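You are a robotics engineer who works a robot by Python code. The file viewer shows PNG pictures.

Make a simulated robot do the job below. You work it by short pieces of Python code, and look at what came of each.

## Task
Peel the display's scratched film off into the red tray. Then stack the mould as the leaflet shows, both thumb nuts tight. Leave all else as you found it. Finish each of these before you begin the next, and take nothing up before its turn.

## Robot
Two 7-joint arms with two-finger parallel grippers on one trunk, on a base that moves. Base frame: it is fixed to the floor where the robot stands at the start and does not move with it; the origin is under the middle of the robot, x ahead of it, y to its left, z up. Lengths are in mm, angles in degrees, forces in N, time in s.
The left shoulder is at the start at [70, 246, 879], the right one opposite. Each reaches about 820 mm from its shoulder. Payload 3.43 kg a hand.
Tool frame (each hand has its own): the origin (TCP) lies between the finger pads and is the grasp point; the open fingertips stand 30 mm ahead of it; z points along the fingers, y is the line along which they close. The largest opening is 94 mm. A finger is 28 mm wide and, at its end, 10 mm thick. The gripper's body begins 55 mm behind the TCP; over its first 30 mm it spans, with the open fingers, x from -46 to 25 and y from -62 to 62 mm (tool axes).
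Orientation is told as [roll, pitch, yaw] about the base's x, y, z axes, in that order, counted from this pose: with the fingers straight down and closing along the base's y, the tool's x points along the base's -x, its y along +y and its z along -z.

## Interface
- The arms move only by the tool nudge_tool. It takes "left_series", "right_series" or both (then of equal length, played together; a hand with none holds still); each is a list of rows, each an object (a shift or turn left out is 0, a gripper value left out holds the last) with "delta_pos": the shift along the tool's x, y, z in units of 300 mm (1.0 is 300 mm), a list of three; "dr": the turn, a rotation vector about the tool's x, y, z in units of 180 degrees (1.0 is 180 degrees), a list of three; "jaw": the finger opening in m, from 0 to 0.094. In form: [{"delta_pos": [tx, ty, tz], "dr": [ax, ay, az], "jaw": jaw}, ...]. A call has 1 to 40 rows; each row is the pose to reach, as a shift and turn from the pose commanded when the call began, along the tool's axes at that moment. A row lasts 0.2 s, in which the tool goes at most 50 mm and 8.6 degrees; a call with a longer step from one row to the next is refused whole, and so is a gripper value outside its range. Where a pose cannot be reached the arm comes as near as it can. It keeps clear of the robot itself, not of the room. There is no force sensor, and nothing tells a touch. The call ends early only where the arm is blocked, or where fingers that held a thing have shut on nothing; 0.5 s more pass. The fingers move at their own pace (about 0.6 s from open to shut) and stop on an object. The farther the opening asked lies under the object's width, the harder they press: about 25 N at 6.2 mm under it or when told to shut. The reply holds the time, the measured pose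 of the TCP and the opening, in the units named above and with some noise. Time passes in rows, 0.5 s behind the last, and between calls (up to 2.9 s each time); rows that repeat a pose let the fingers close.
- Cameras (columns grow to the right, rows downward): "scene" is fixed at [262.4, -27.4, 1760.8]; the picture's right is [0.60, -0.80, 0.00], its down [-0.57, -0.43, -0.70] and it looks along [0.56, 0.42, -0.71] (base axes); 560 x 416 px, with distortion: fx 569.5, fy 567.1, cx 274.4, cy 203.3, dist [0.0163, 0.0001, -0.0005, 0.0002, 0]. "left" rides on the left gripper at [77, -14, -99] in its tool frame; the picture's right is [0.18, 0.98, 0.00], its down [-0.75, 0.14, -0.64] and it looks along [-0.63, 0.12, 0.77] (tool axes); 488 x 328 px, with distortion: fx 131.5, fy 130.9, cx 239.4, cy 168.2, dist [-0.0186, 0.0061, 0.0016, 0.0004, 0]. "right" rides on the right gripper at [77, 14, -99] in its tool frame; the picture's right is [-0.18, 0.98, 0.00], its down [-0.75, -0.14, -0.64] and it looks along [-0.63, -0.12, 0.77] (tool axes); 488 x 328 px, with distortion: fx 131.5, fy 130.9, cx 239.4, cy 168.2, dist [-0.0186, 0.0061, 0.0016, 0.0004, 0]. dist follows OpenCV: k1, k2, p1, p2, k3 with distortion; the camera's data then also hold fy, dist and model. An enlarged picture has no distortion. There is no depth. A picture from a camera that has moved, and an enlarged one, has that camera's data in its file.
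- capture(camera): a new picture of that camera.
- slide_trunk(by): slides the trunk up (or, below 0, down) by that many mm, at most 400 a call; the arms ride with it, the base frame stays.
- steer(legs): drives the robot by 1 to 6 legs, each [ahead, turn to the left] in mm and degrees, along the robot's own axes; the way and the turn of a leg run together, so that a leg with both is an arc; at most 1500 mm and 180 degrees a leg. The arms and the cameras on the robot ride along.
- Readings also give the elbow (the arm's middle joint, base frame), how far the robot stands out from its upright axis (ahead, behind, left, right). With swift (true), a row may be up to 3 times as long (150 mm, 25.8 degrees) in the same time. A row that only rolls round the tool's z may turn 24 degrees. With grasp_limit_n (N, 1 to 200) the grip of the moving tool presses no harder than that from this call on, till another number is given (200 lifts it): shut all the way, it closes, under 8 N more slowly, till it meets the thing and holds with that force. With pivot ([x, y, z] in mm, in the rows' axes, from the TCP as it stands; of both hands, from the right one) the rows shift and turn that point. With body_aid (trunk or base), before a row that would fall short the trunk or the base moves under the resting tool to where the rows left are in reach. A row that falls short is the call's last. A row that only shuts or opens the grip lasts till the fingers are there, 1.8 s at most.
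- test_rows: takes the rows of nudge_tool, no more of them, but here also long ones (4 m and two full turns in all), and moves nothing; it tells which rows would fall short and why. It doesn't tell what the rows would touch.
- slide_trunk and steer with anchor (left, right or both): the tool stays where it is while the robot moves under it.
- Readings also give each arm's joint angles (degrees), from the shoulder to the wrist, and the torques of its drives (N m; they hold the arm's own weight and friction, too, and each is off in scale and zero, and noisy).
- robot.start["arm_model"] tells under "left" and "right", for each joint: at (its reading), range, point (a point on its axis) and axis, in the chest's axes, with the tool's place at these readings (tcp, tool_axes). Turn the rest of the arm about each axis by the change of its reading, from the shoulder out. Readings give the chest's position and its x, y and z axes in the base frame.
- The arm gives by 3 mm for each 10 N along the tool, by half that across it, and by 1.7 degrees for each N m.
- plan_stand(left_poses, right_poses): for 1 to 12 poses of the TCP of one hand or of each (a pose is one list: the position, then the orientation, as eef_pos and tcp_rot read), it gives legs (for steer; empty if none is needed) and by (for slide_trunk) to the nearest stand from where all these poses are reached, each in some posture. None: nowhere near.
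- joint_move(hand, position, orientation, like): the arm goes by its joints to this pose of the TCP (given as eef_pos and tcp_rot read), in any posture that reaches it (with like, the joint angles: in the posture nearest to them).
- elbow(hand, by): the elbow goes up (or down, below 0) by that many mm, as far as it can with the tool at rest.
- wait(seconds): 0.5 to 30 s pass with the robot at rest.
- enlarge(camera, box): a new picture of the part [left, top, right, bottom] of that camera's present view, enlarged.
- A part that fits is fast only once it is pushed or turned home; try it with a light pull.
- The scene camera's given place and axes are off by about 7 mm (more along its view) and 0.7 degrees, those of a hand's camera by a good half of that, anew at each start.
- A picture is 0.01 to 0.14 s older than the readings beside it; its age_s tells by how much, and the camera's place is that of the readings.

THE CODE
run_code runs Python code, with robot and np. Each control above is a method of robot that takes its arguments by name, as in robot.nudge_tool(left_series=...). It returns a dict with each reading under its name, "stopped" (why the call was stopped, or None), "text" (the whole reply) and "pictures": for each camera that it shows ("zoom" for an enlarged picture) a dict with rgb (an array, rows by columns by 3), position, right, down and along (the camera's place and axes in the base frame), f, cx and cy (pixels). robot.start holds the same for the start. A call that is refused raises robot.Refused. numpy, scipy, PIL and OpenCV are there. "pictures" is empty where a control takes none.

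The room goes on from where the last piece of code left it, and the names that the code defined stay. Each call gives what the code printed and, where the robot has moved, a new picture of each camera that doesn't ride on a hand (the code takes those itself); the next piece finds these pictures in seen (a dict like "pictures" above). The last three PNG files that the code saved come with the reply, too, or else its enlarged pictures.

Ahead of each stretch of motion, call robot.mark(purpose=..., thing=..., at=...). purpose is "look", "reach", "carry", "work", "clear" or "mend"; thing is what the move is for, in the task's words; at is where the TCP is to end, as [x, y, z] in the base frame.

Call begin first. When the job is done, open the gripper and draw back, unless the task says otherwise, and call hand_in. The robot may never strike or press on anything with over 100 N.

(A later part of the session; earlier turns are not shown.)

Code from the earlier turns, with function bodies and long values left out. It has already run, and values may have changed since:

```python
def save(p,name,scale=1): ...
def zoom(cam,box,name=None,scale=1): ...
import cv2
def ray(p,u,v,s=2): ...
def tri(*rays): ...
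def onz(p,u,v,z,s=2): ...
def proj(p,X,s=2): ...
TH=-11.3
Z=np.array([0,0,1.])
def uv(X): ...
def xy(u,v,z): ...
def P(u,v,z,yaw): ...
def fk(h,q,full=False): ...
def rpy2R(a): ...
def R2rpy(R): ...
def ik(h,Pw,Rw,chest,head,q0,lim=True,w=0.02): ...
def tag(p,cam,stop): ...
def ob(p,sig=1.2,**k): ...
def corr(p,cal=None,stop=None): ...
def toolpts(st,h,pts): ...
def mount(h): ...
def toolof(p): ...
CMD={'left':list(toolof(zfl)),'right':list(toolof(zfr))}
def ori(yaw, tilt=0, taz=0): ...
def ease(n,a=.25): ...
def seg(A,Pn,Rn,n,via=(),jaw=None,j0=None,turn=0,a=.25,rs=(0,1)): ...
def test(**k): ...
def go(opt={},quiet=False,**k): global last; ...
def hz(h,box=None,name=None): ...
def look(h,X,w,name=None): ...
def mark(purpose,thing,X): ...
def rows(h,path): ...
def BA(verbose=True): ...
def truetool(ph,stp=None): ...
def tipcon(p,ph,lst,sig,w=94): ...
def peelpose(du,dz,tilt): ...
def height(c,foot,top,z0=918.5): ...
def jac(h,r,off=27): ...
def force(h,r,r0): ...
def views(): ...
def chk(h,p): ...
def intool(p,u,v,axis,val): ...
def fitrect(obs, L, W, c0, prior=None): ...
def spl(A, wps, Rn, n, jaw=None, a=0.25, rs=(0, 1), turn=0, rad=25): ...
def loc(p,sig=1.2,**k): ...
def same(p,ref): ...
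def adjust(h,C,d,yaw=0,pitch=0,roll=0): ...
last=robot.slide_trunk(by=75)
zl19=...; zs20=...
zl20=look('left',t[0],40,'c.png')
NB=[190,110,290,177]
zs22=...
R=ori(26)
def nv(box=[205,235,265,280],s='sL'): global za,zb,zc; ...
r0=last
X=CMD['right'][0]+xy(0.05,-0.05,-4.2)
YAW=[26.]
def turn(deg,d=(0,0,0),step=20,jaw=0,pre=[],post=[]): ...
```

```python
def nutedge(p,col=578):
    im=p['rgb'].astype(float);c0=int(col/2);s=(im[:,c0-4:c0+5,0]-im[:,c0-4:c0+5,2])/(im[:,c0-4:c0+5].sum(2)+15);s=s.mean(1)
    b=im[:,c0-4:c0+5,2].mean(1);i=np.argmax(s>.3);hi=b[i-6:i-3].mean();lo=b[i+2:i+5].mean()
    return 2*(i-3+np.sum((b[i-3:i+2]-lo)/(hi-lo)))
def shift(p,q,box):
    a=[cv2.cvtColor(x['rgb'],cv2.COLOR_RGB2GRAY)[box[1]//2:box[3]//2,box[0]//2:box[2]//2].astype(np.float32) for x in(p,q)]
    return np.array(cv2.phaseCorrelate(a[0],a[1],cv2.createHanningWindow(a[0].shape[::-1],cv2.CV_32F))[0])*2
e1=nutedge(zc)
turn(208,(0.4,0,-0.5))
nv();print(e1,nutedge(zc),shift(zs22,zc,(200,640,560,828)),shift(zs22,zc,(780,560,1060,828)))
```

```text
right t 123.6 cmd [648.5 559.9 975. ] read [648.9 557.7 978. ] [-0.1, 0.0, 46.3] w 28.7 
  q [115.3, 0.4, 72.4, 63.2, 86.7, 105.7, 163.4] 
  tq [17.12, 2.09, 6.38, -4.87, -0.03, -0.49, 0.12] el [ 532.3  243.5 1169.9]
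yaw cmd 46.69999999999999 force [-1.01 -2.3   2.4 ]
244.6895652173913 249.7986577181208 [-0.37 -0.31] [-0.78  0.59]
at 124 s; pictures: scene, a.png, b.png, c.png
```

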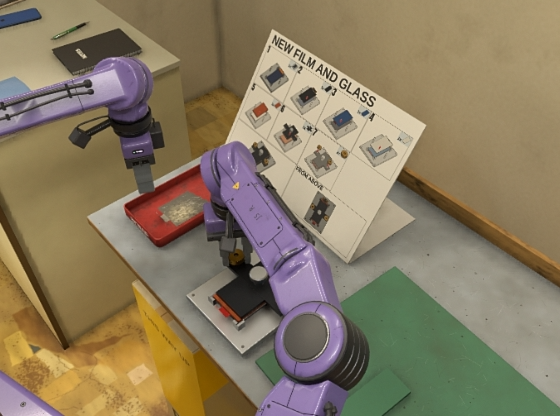

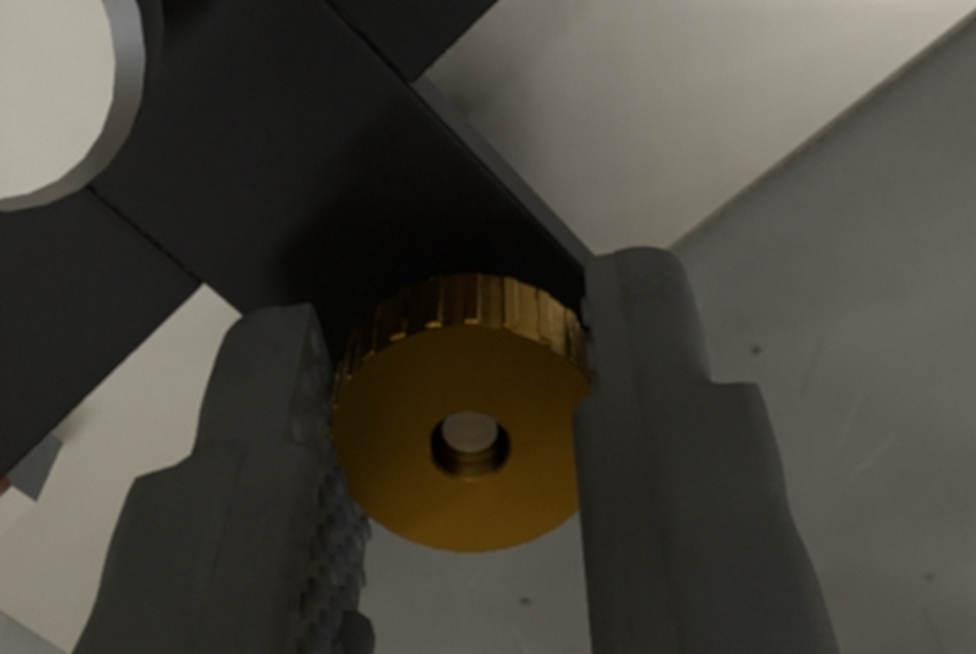

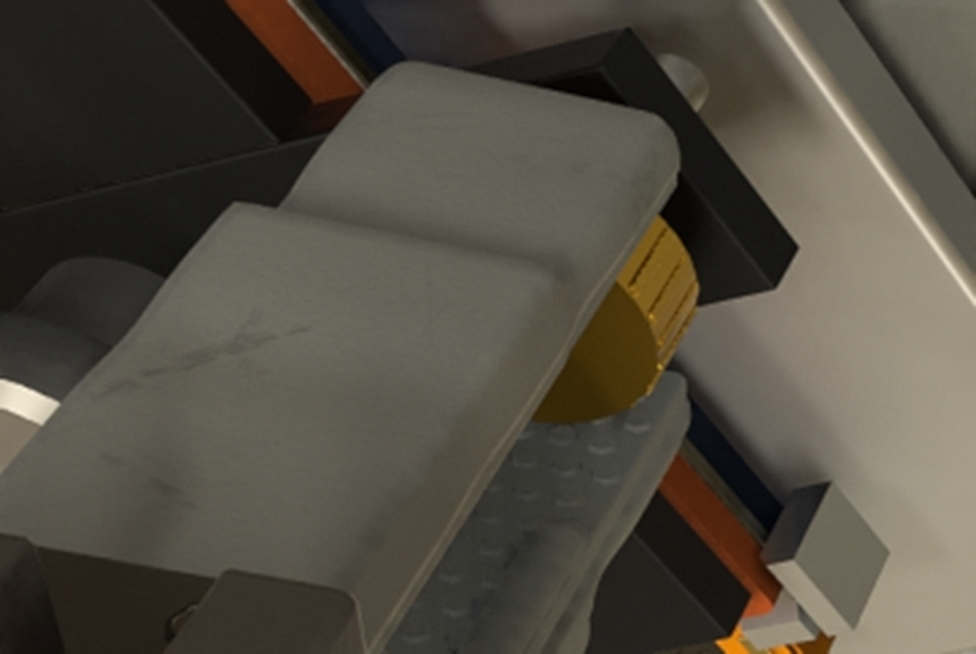

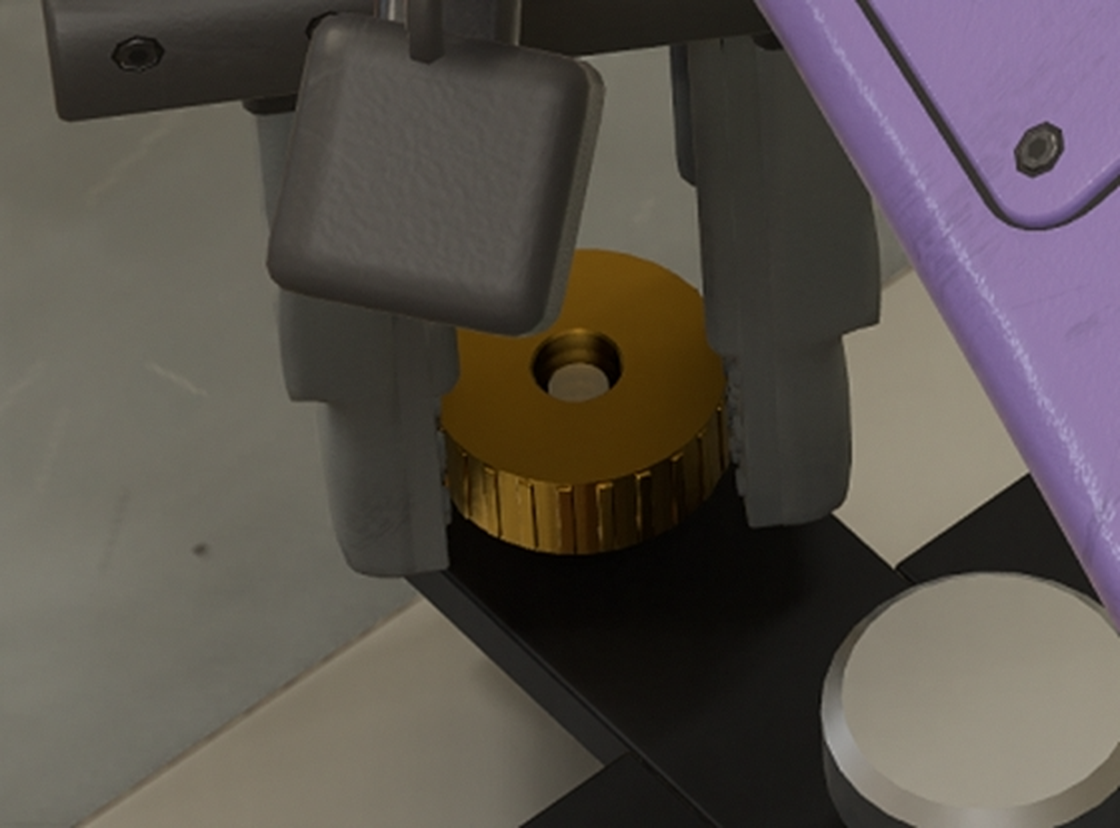

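```python
def rewind(deg,d=(0,0,0),lim=8):
    X0,R0_=CMD['right'];X1=X0+xy(*d);y0=YAW[0];n=int(np.ceil((deg-6)/23.5))
    p=[(X0,R0_,40),(X1,ori(y0+6),40)]+[(X1,ori(y0+6+(deg-6)*(i+1)/n),40) for i in range(n)]
    p+=[(X1,p[-1][1],40),(X1,p[-1][1],40),(X1,p[-1][1],0)]
    go(dict(grasp_limit_n=lim),right=p);YAW[0]=y0+deg
rewind(328,(0,-0.3,0))
zq=hz('scene',[205,235,265,280]);print(nutedge(zq));zprev=hz('right',NB)
turn(200,(0,0,-0.3))
nv();print(nutedge(zc),shift(zs22,zc,(200,640,560,828)),shift(zs22,zc,(780,560,1060,828)),shift(zs22,zc,(340,470,420,600)))
save(zprev,'b.png',2)
```

```text
right t 128.9 cmd [648.5 559.6 975. ] read [647.  558.3 976.6] [0.1, 0.0, 14.8] w 29.2 
  q [115.7, 0.6, 71.5, 63.6, 88.2, 104.5, -164.6] 
  tq [18.41, 3.82, 6.4, -5.22, -0.2, -0.03, 0.03] el [ 534.1  243.3 1173.3]
249.51627159501808
right t 131.7 cmd [648.5 559.6 974.7] read [648.7 558.8 976.3] [-0.1, 0.0, 174.7] w 29.2 
  q [115.2, 0.7, 72.3, 63.7, 86.9, 105.1, 35.5] 
  tq [19.28, 3.5, 7.09, -4.96, 0.22, 0.33, 0.14] el [ 533.3  239.4 1169.6]
yaw cmd 174.7 force [ 1.21  1.96 -2.7 ]
438.79411764705884 [-0.25 -0.32] [-0.75  0.66] [-0.69 -0.56]
at 132 s; pictures: scene, a.png, c.png, b.png
```

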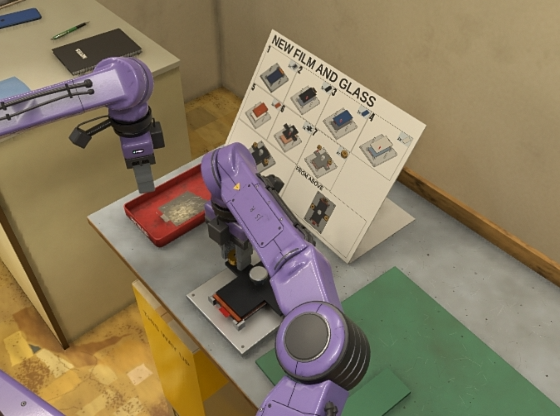

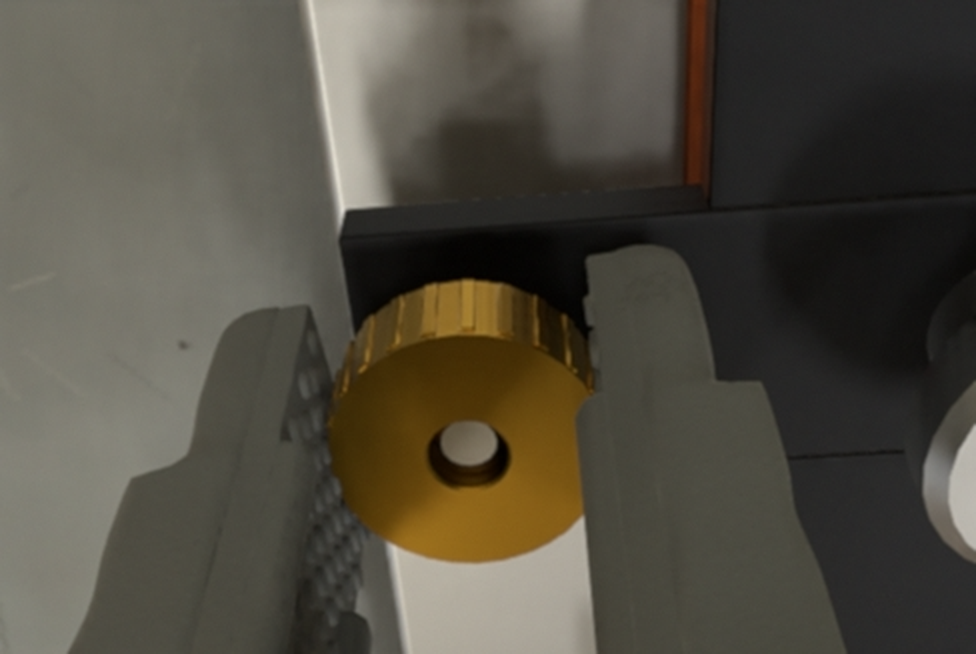

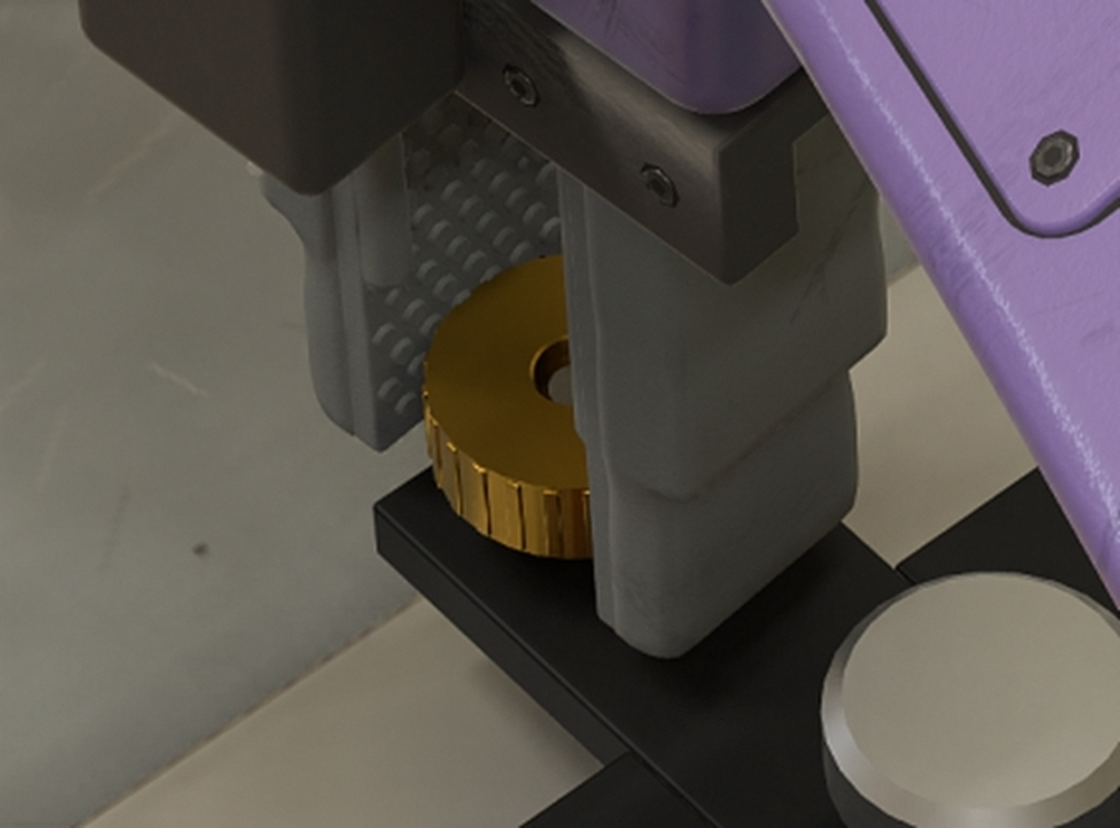

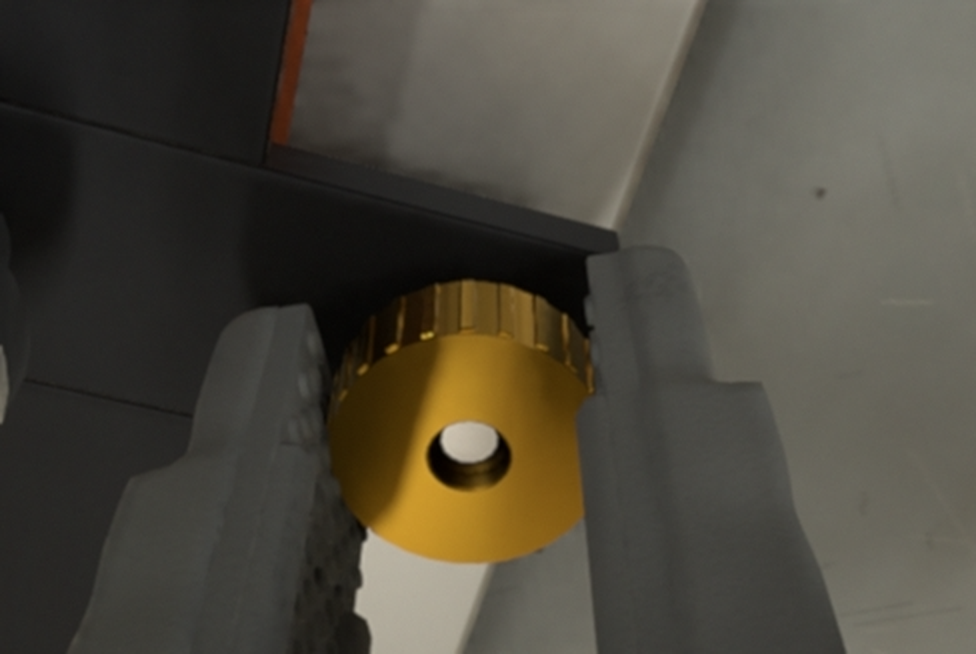

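```python
turn(128,(0,0,-0.3))
nv();print(nutedge(zc,590),shift(zs22,zc,(200,640,560,828)),shift(zs22,zc,(780,560,1060,828)),shift(zs22,zc,(340,470,420,600)))
```

```text
right t 133.8 cmd [648.5 559.6 974.4] read [648.2 558.7 975.8] [0.0, 0.1, 46.6] w 29.2 
  q [114.8, 0.6, 72.7, 63.4, 86.2, 105.6, 163.4] 
  tq [19.54, 3.57, 7.5, -5.74, -0.07, -0.17, 0.11] el [ 537.3  243.4 1168.4]
yaw cmd 46.69999999999999 force [-0.66 -0.08 -3.34]
257.219806763285 [-0.03 -0.15] [-0.8   0.63] [-10.61  15.58]
at 134 s; pictures: scene, a.png, b.png, c.png
```

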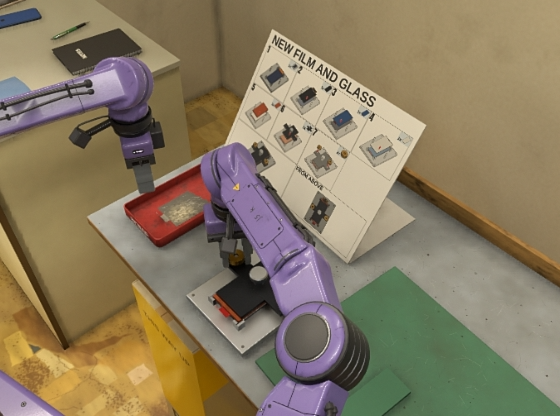

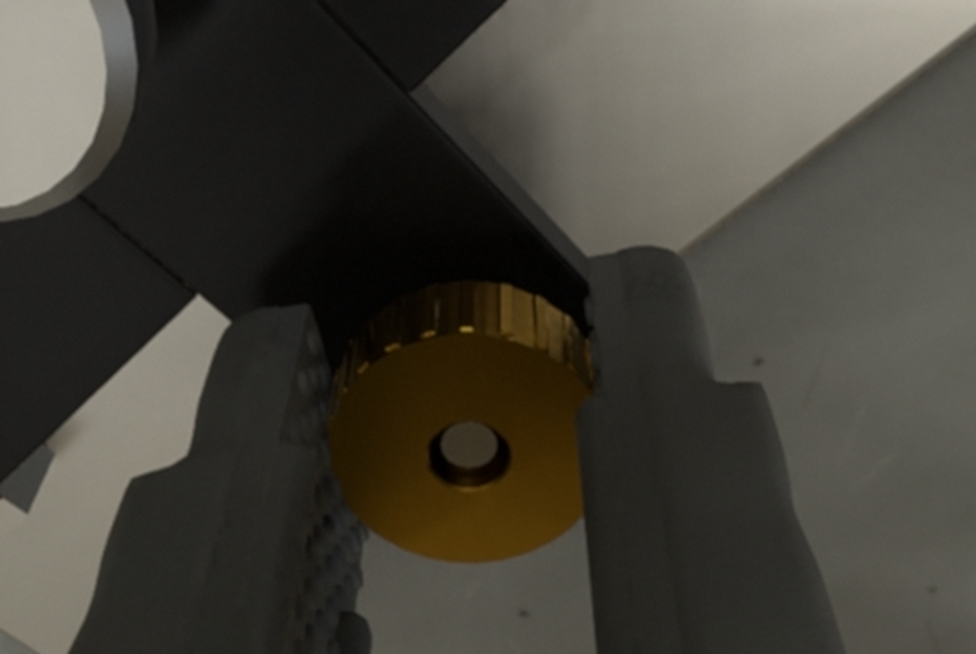

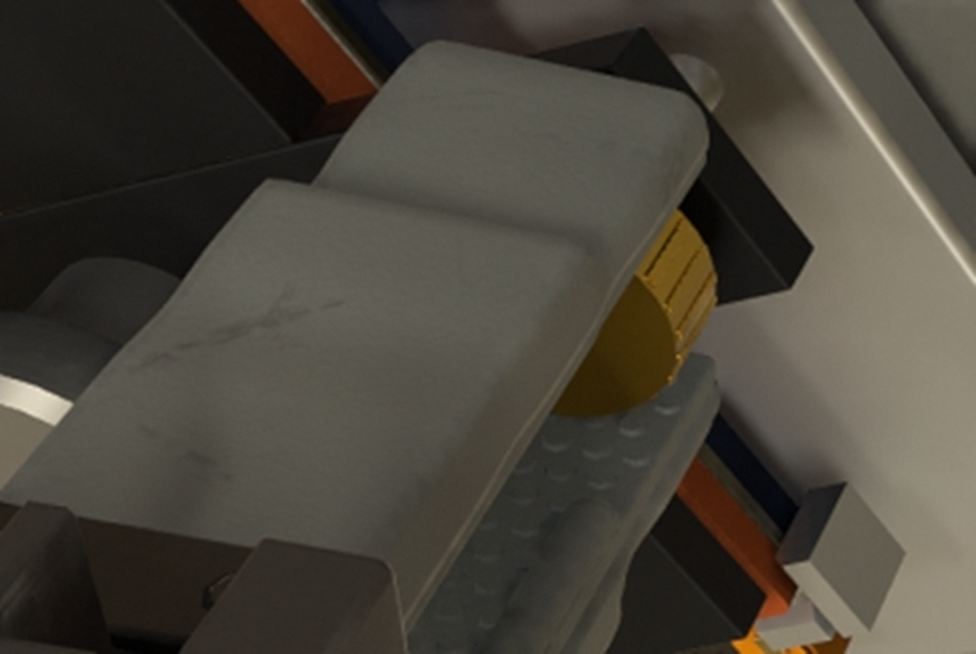

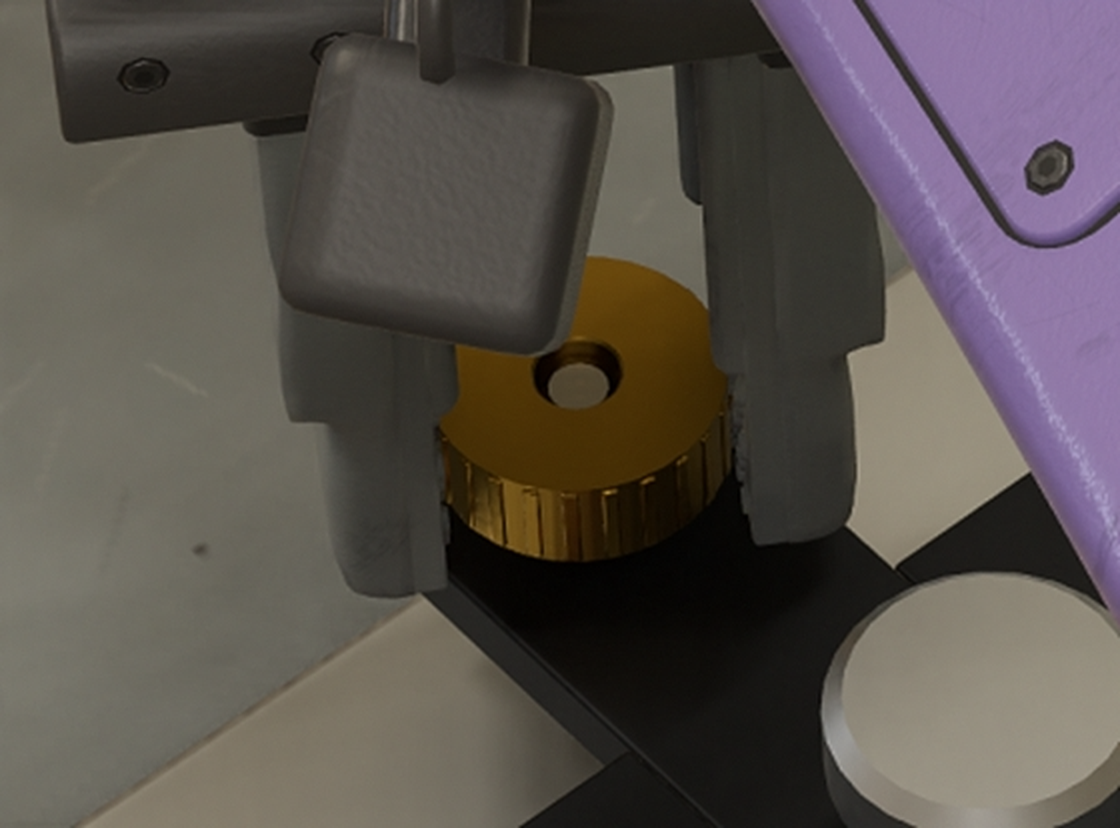

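```python
rewind(328,(0,0,-0.2))
zprev=hz('right',NB)
turn(90,(0,0,-0.3),step=15)
nv();print(nutedge(zc,590),shift(zs22,zc,(200,640,560,828)),shift(zs22,zc,(780,560,1060,828)))
save(zprev,'b.png',2)
```

```text
right t 139.0 cmd [648.5 559.6 974.2] read [648.2 558.8 976.3] [-0.1, -0.1, 14.8] w 29.1 
  q [115.7, 0.5, 71.5, 63.6, 88.0, 104.6, -164.6] 
  tq [19.95, 3.76, 7.31, -5.38, 0.04, -0.16, 0.07] el [ 534.2  242.5 1171.5]
right t 141.0 cmd [648.5 559.6 973.9] read [648.2 559.1 976. ] [0.0, -0.2, -75.4] w 29.1 
  q [115.8, 0.5, 71.2, 63.7, 88.4, 104.2, -74.3] 
  tq [17.6, 4.24, 5.78, -4.08, -0.06, 0.34, 0.14] el [ 533.9  241.5 1171. ]
yaw cmd -75.3 force [0.41 3.13 1.24]
-6.0 [-0.16 -0.46] [-0.69  0.14]
at 141 s; pictures: scene, a.png, c.png, b.png
```

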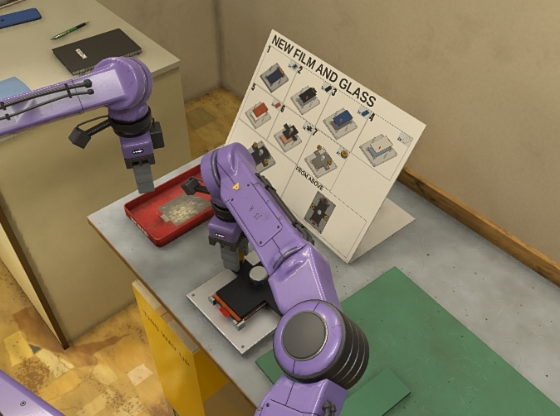

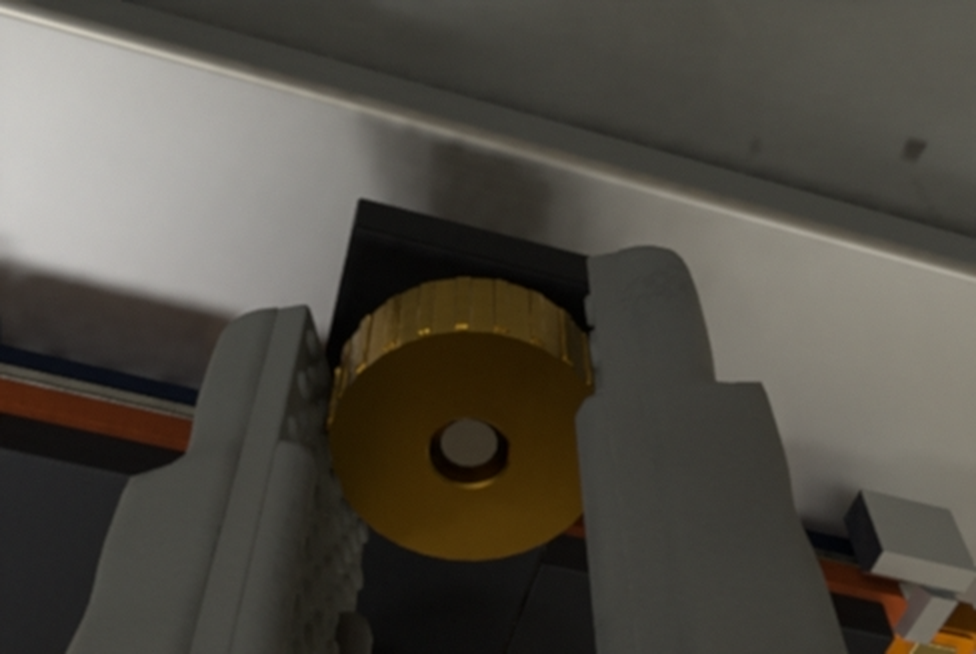

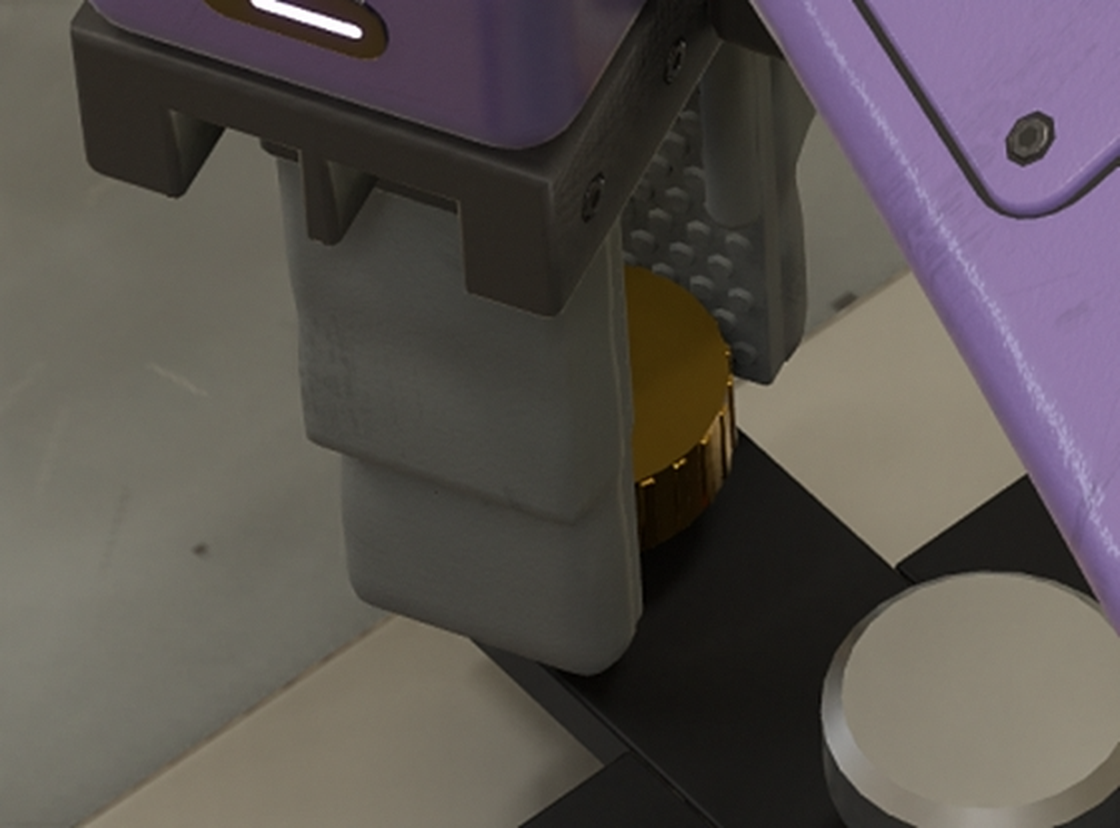

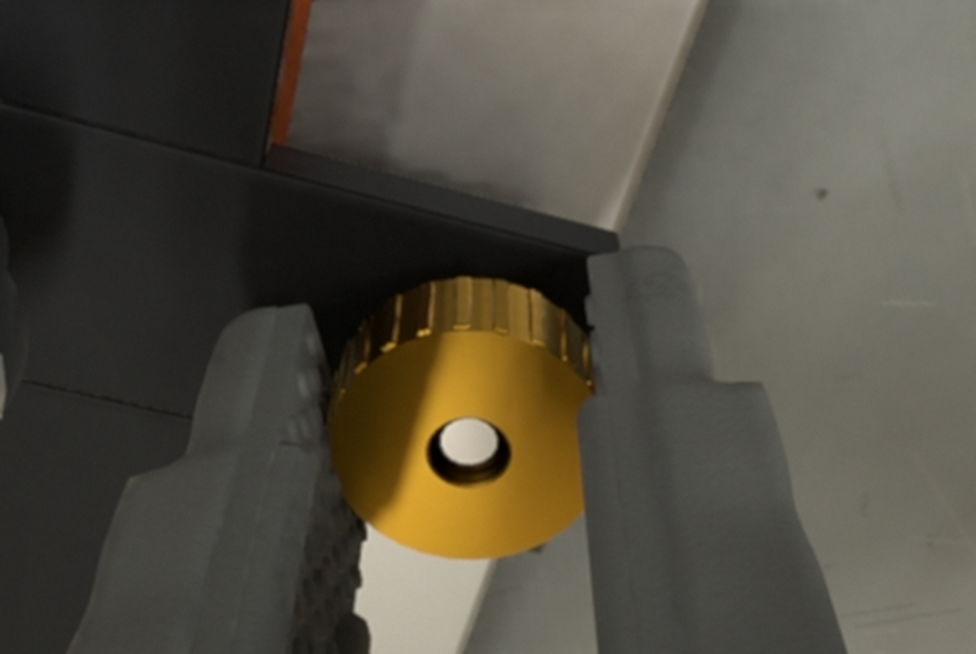

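```python
TOT=746
for a in(60,60,60,58):
    turn(a,(0,0,-0.2),step=18);TOT+=a
    zq=hz('scene',[205,235,265,280]);s1=shift(zs22,zq,(200,640,560,828));s2=shift(zs22,zq,(780,560,1060,828));print(TOT,nutedge(zq,590),s1,s2)
    if last['right_joint torques'][6]>.21 or np.linalg.norm(s2)>3 or last['stopped']: break
nv()
```

```text
right t 142.4 cmd [648.5 559.6 973.7] read [648.4 559.  975.8] [0.1, 0.2, -135.2] w 29.1 
  q [115.3, 0.5, 71.8, 63.7, 87.4, 104.7, -14.3] 
  tq [17.97, 3.13, 6.21, -3.87, 0.36, 0.43, 0.16] el [ 535.5  242.7 1167.6]
yaw cmd -135.3 force [1.95 2.13 0.77]
806 259.984698469847 [-0.07 -0.42] [-0.65  0.14]
right t 143.8 cmd [648.5 559.6 973.5] read [647.  558.6 975.3] [0.1, 0.1, 164.8] w 29.1 
  q [114.7, 0.5, 72.6, 63.4, 86.3, 105.4, 45.4] 
  tq [18.22, 3.02, 6.75, -4.76, 0.06, -0.03, 0.18] el [ 537.1  242.5 1167.2]
yaw cmd 164.7 force [ 0.15  0.21 -0.18]
866 -6.0 [-0.48 -0.56] [-0.74 -0.15]
right t 145.1 cmd [648.5 559.6 973.3] read [647.  558.5 975.1] [0.1, 0.2, 104.7] w 29.1 
  q [115.1, 0.5, 72.1, 63.4, 87.0, 105.2, 105.3] 
  tq [19.48, 3.88, 6.68, -6.3, -0.36, -0.15, 0.12] el [ 532.6  241.9 1168.3]
yaw cmd 104.69999999999999 force [-1.8   1.25 -3.  ]
926 -6.0 [-0.08 -0.32] [-0.7   0.17]
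right t 146.5 cmd [648.5 559.6 973.1] read [646.8 558.5 974.9] [0.1, 0.2, 46.7] w 29.1 
  q [114.4, 0.6, 73.1, 63.3, 85.7, 105.9, 163.3] 
  tq [19.84, 3.55, 7.91, -6.09, -0.09, -0.21, 0.17] el [ 534.4  243.  1162.7]
yaw cmd 46.69999999999999 force [-0.82 -0.36 -4.46]
984 264.6445816956766 [-0.32 -0.34] [-0.65  0.14]
at 146 s; pictures: scene, a.png, b.png, c.png
```

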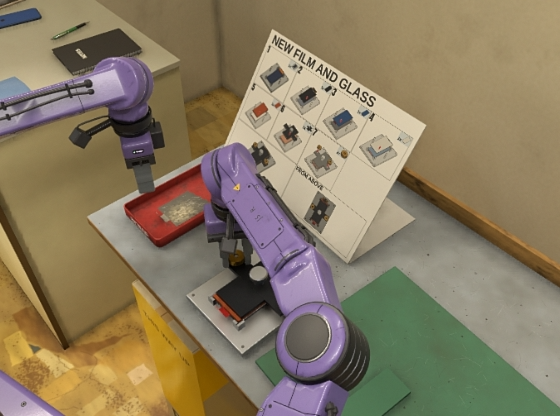

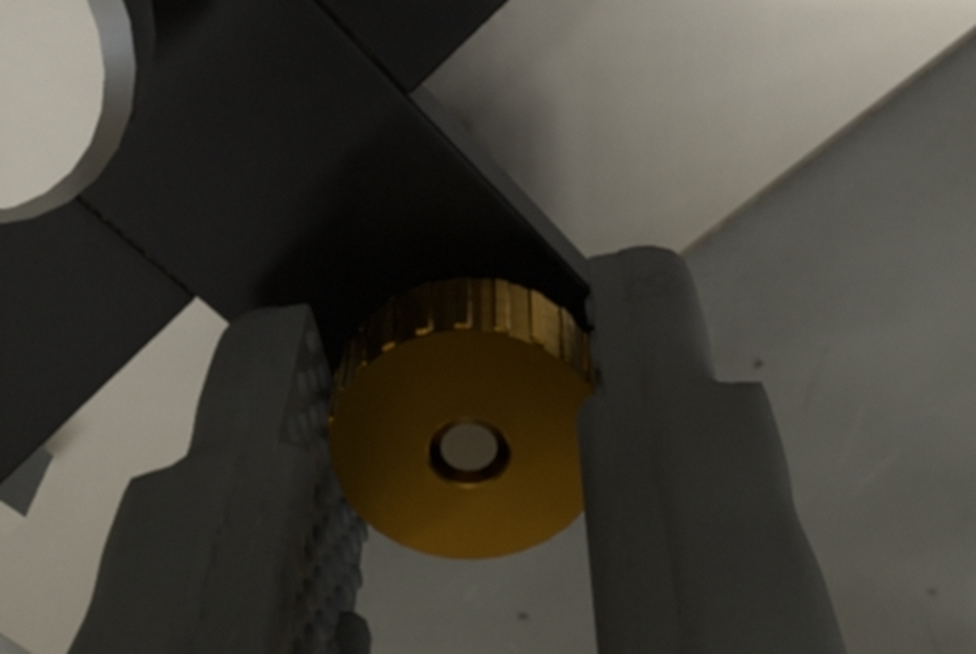

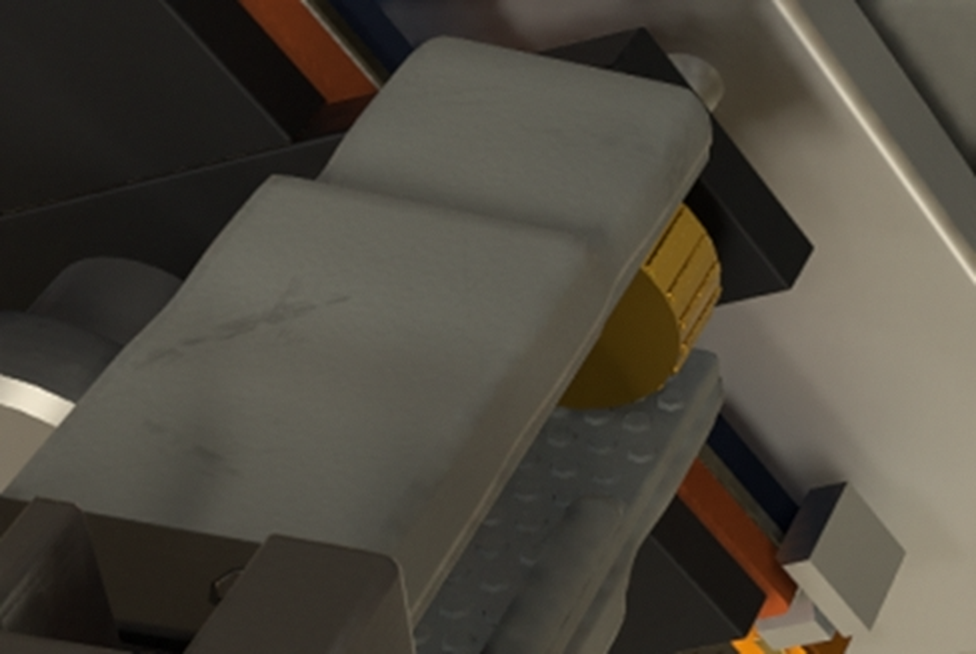

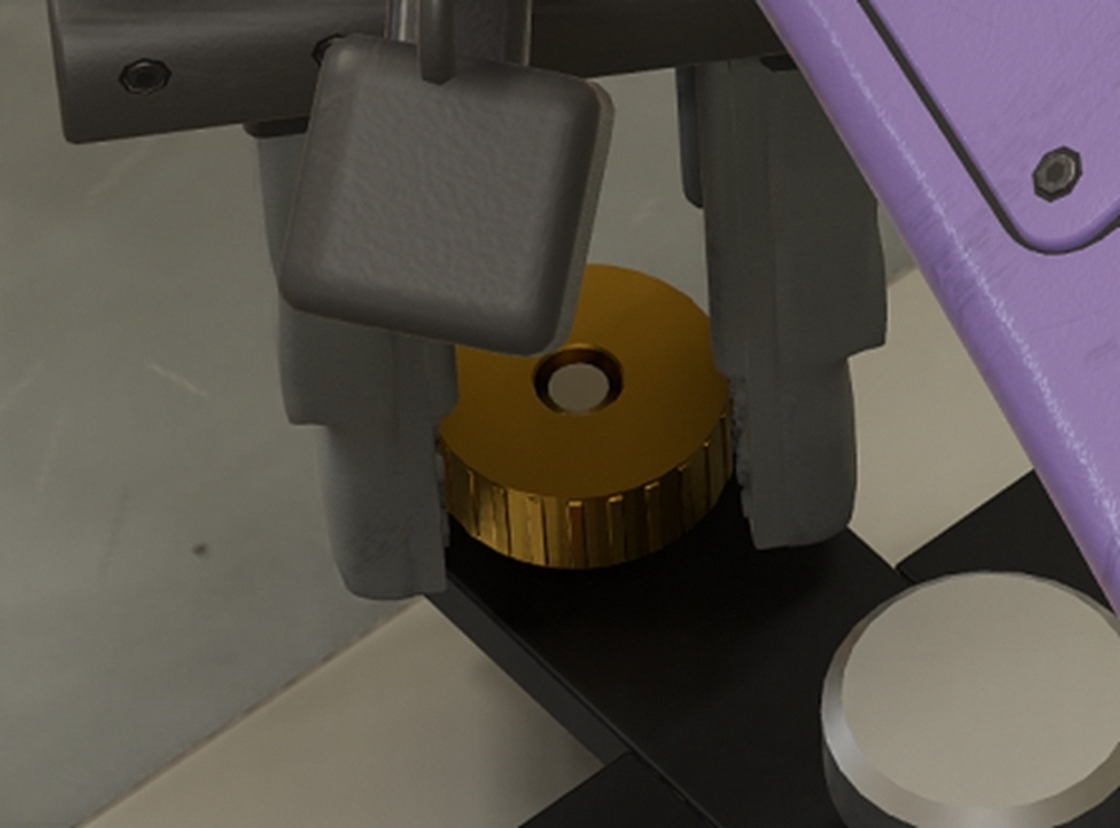

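```python
rewind(328,(0,0,-0.2))
zprev=hz('right',NB)
for a in(60,60,50,50,50,58):
    turn(a,(0,0,-0.2),step=18);TOT+=a
    zq=hz('scene',[205,235,265,280]);s1=shift(zs22,zq,(200,640,560,828));s2=shift(zs22,zq,(780,560,1060,828));print(TOT,nutedge(zq,590),s1,s2)
    if last['right_joint torques'][6]>.21 or np.linalg.norm(s2)>3 or last['stopped']: break
nv();save(zprev,'b.png',2)
```

```text
right t 151.8 cmd [648.5 559.6 972.9] read [647.4 558.8 975.2] [0.0, 0.0, 14.8] w 29.4 
  q [115.4, 0.5, 71.6, 63.4, 87.9, 104.4, -164.6] 
  tq [18.58, 2.25, 6.58, -4.68, 0.0, 0.02, 0.1] el [ 533.8  242.7 1170.6]
right t 153.2 cmd [648.5 559.6 972.7] read [647.4 558.3 974.9] [0.1, -0.1, -45.2] w 29.2 
  q [116.0, 0.3, 70.7, 63.6, 88.9, 103.9, -104.5] 
  tq [18.87, 3.53, 6.33, -4.91, 0.1, -0.17, 0.2] el [ 532.8  242.5 1171.7]
yaw cmd -45.30000000000001 force [-0.23 -0.1  -0.21]
1044 -6.0 [-0.07 -0.27] [-0.61 -0.04]
right t 154.6 cmd [648.5 559.6 972.5] read [648.7 558.1 973.8] [0.1, -0.1, -105.3] w 29.2 
  q [115.6, 0.3, 71.2, 63.5, 88.1, 104.5, -44.5] 
  tq [18.9, 3.33, 6.95, -5.04, 0.07, -0.18, 0.16] el [ 531.1  242.8 1171.6]
yaw cmd -105.3 force [-0.19 -0.46 -1.12]
1104 266.79071766222603 [ 0.31 -0.28] [-0.62  0.16]
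right t 155.9 cmd [648.5 559.6 972.3] read [648.5 558.4 973.7] [0.1, -0.1, -155.3] w 29.2 
  q [115.2, 0.4, 71.8, 63.4, 87.4, 105.0, 5.4] 
  tq [18.29, 3.19, 6.86, -5.23, 0.05, -0.13, 0.13] el [ 533.7  243.3 1170.3]
yaw cmd -155.3 force [-0.23 -0.2  -0.77]
1154 267.6578057032383 [ 0.03 -0.55] [-0.66  0.11]
right t 157.2 cmd [648.5 559.6 972.1] read [647.2 558.5 973.8] [0.0, -0.2, 154.9] w 29.2 
  q [114.6, 0.6, 72.6, 63.4, 86.5, 105.4, 55.2] 
  tq [18.2, 2.55, 6.56, -5.05, -0.07, 0.05, 0.1] el [ 537.7  243.6 1168.1]
yaw cmd 154.7 force [-0.14  0.89 -0.28]
1204 -6.0 [-0.23 -0.35] [-0.69 -0.15]
right t 158.5 cmd [648.5 559.6 971.9] read [647.5 558.8 973.6] [0.0, -0.3, 104.6] w 29.2 
  q [115.0, 0.8, 72.0, 63.8, 87.4, 104.4, 105.9] 
  tq [18.28, 4.3, 6.35, -4.83, -0.06, 0.41, 0.13] el [ 533.7  243.6 1168.8]
yaw cmd 104.69999999999999 force [ 0.41  3.46 -1.14]
1254 -6.0 [-0.07 -0.05] [-0.59  0.2 ]
right t 159.8 cmd [648.5 559.6 971.7] read [647.6 559.1 973.3] [0.0, 0.0, 46.6] w 29.2 
  q [114.5, 0.7, 72.8, 63.6, 86.1, 105.2, 163.8] 
  tq [18.13, 3.2, 6.56, -3.76, 0.18, 0.37, 0.15] el [ 534.5  242.4 1166.3]
yaw cmd 46.69999999999999 force [1.5  2.03 0.38]
1312 271.6880916791231 [-0.21 -0.1 ] [-0.59 -0.01]
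at 160 s; pictures: scene, a.png, c.png, b.png
```

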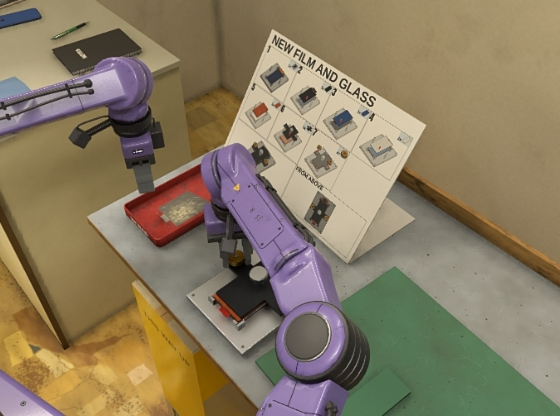

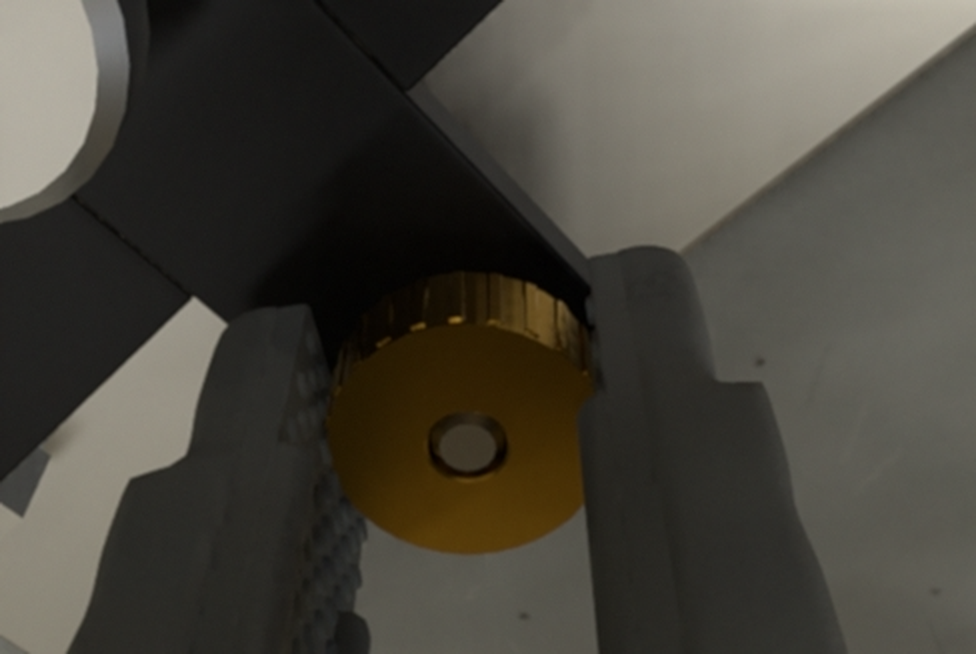

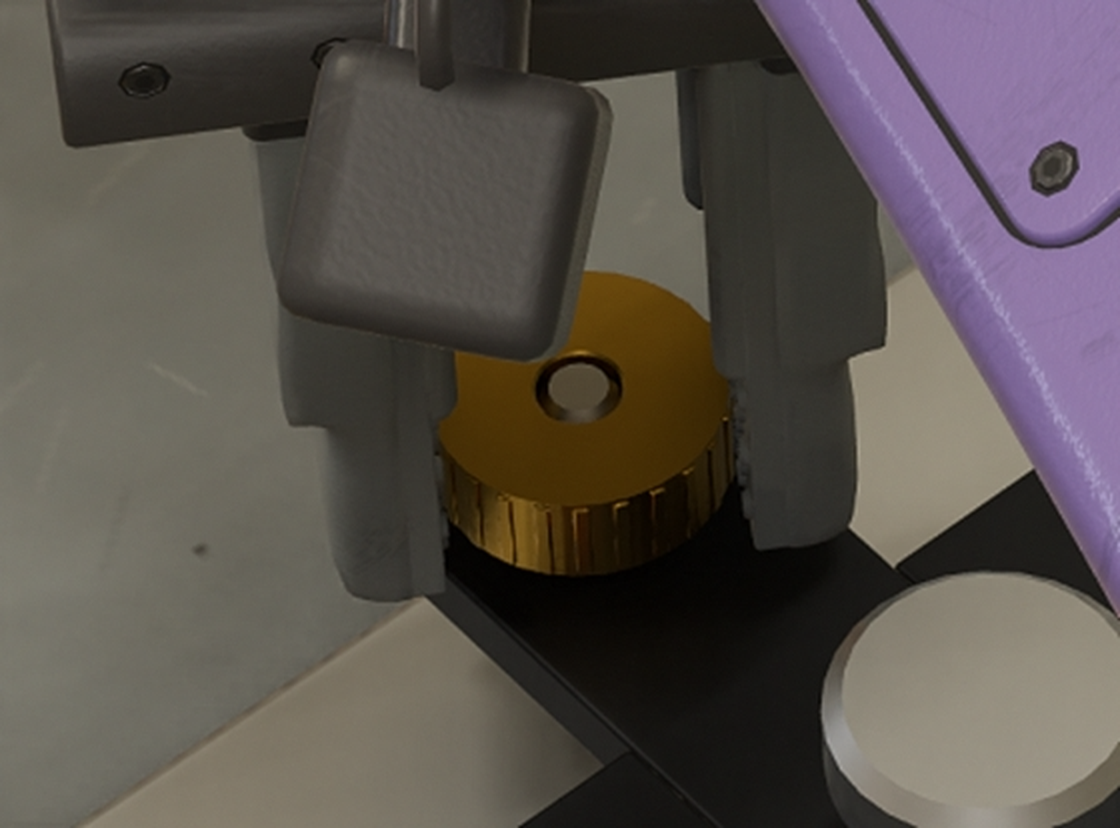

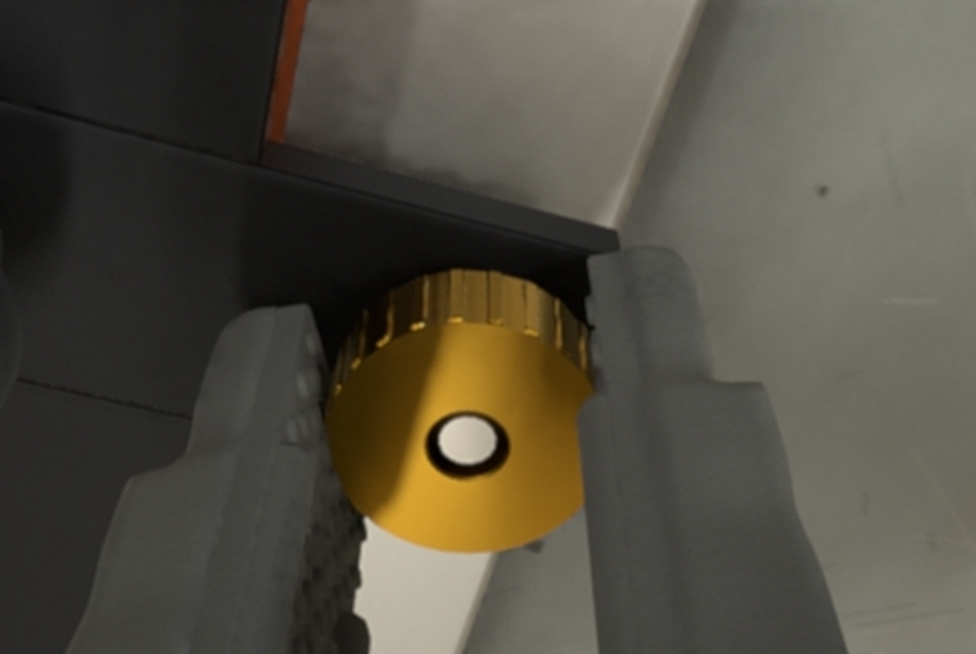

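```python
cs=corr(zs20);cl=corr(zl19)
for a,b in[((262,193),(645,265)),((185,446),(418,154)),((398,656),(230,207)),((733,636),(276,356)),((379,113),(700,340))]:
    t=tri(ray(cs,*a),ray(cl,*b));print(uv(t[0]),t[1])
c=same(zl20,zl19);N=onz(c,491,325,925)
im=cv2.resize(zl20['rgb'],None,fx=2,fy=2,interpolation=cv2.INTER_CUBIC);im=np.clip((im/255.)**.55*255,0,255).astype('uint8')
for r_,dz,col in[(14.7,0,(255,0,0)),(15,-11.5,(0,0,255)),(9,-16,(255,255,255))]:
    for a in np.arange(0,360,8):
        q=proj(c,N+[r_*np.cos(np.radians(a)),r_*np.sin(np.radians(a)),dz]);cv2.circle(im,(int(round(q[0])),int(round(q[1]))),1,col,-1)
save({'rgb':im[150:420,320:740]},'a.png',2.5)
hz('scene',[245,138,275,170],'b.png');
```

```text
[629.9 570.4 941.1] [0.0, 0.0]
[577.6 529.4 940.2] [0.2, 0.2]
[577.7 460.3 941.1] [0.2, 0.2]
[630.9 419.7 941. ] [0.3, 0.3]
[662.5 570.3 942.1] [0.1, 0.1]
at 160 s; pictures: a.png, b.png
```

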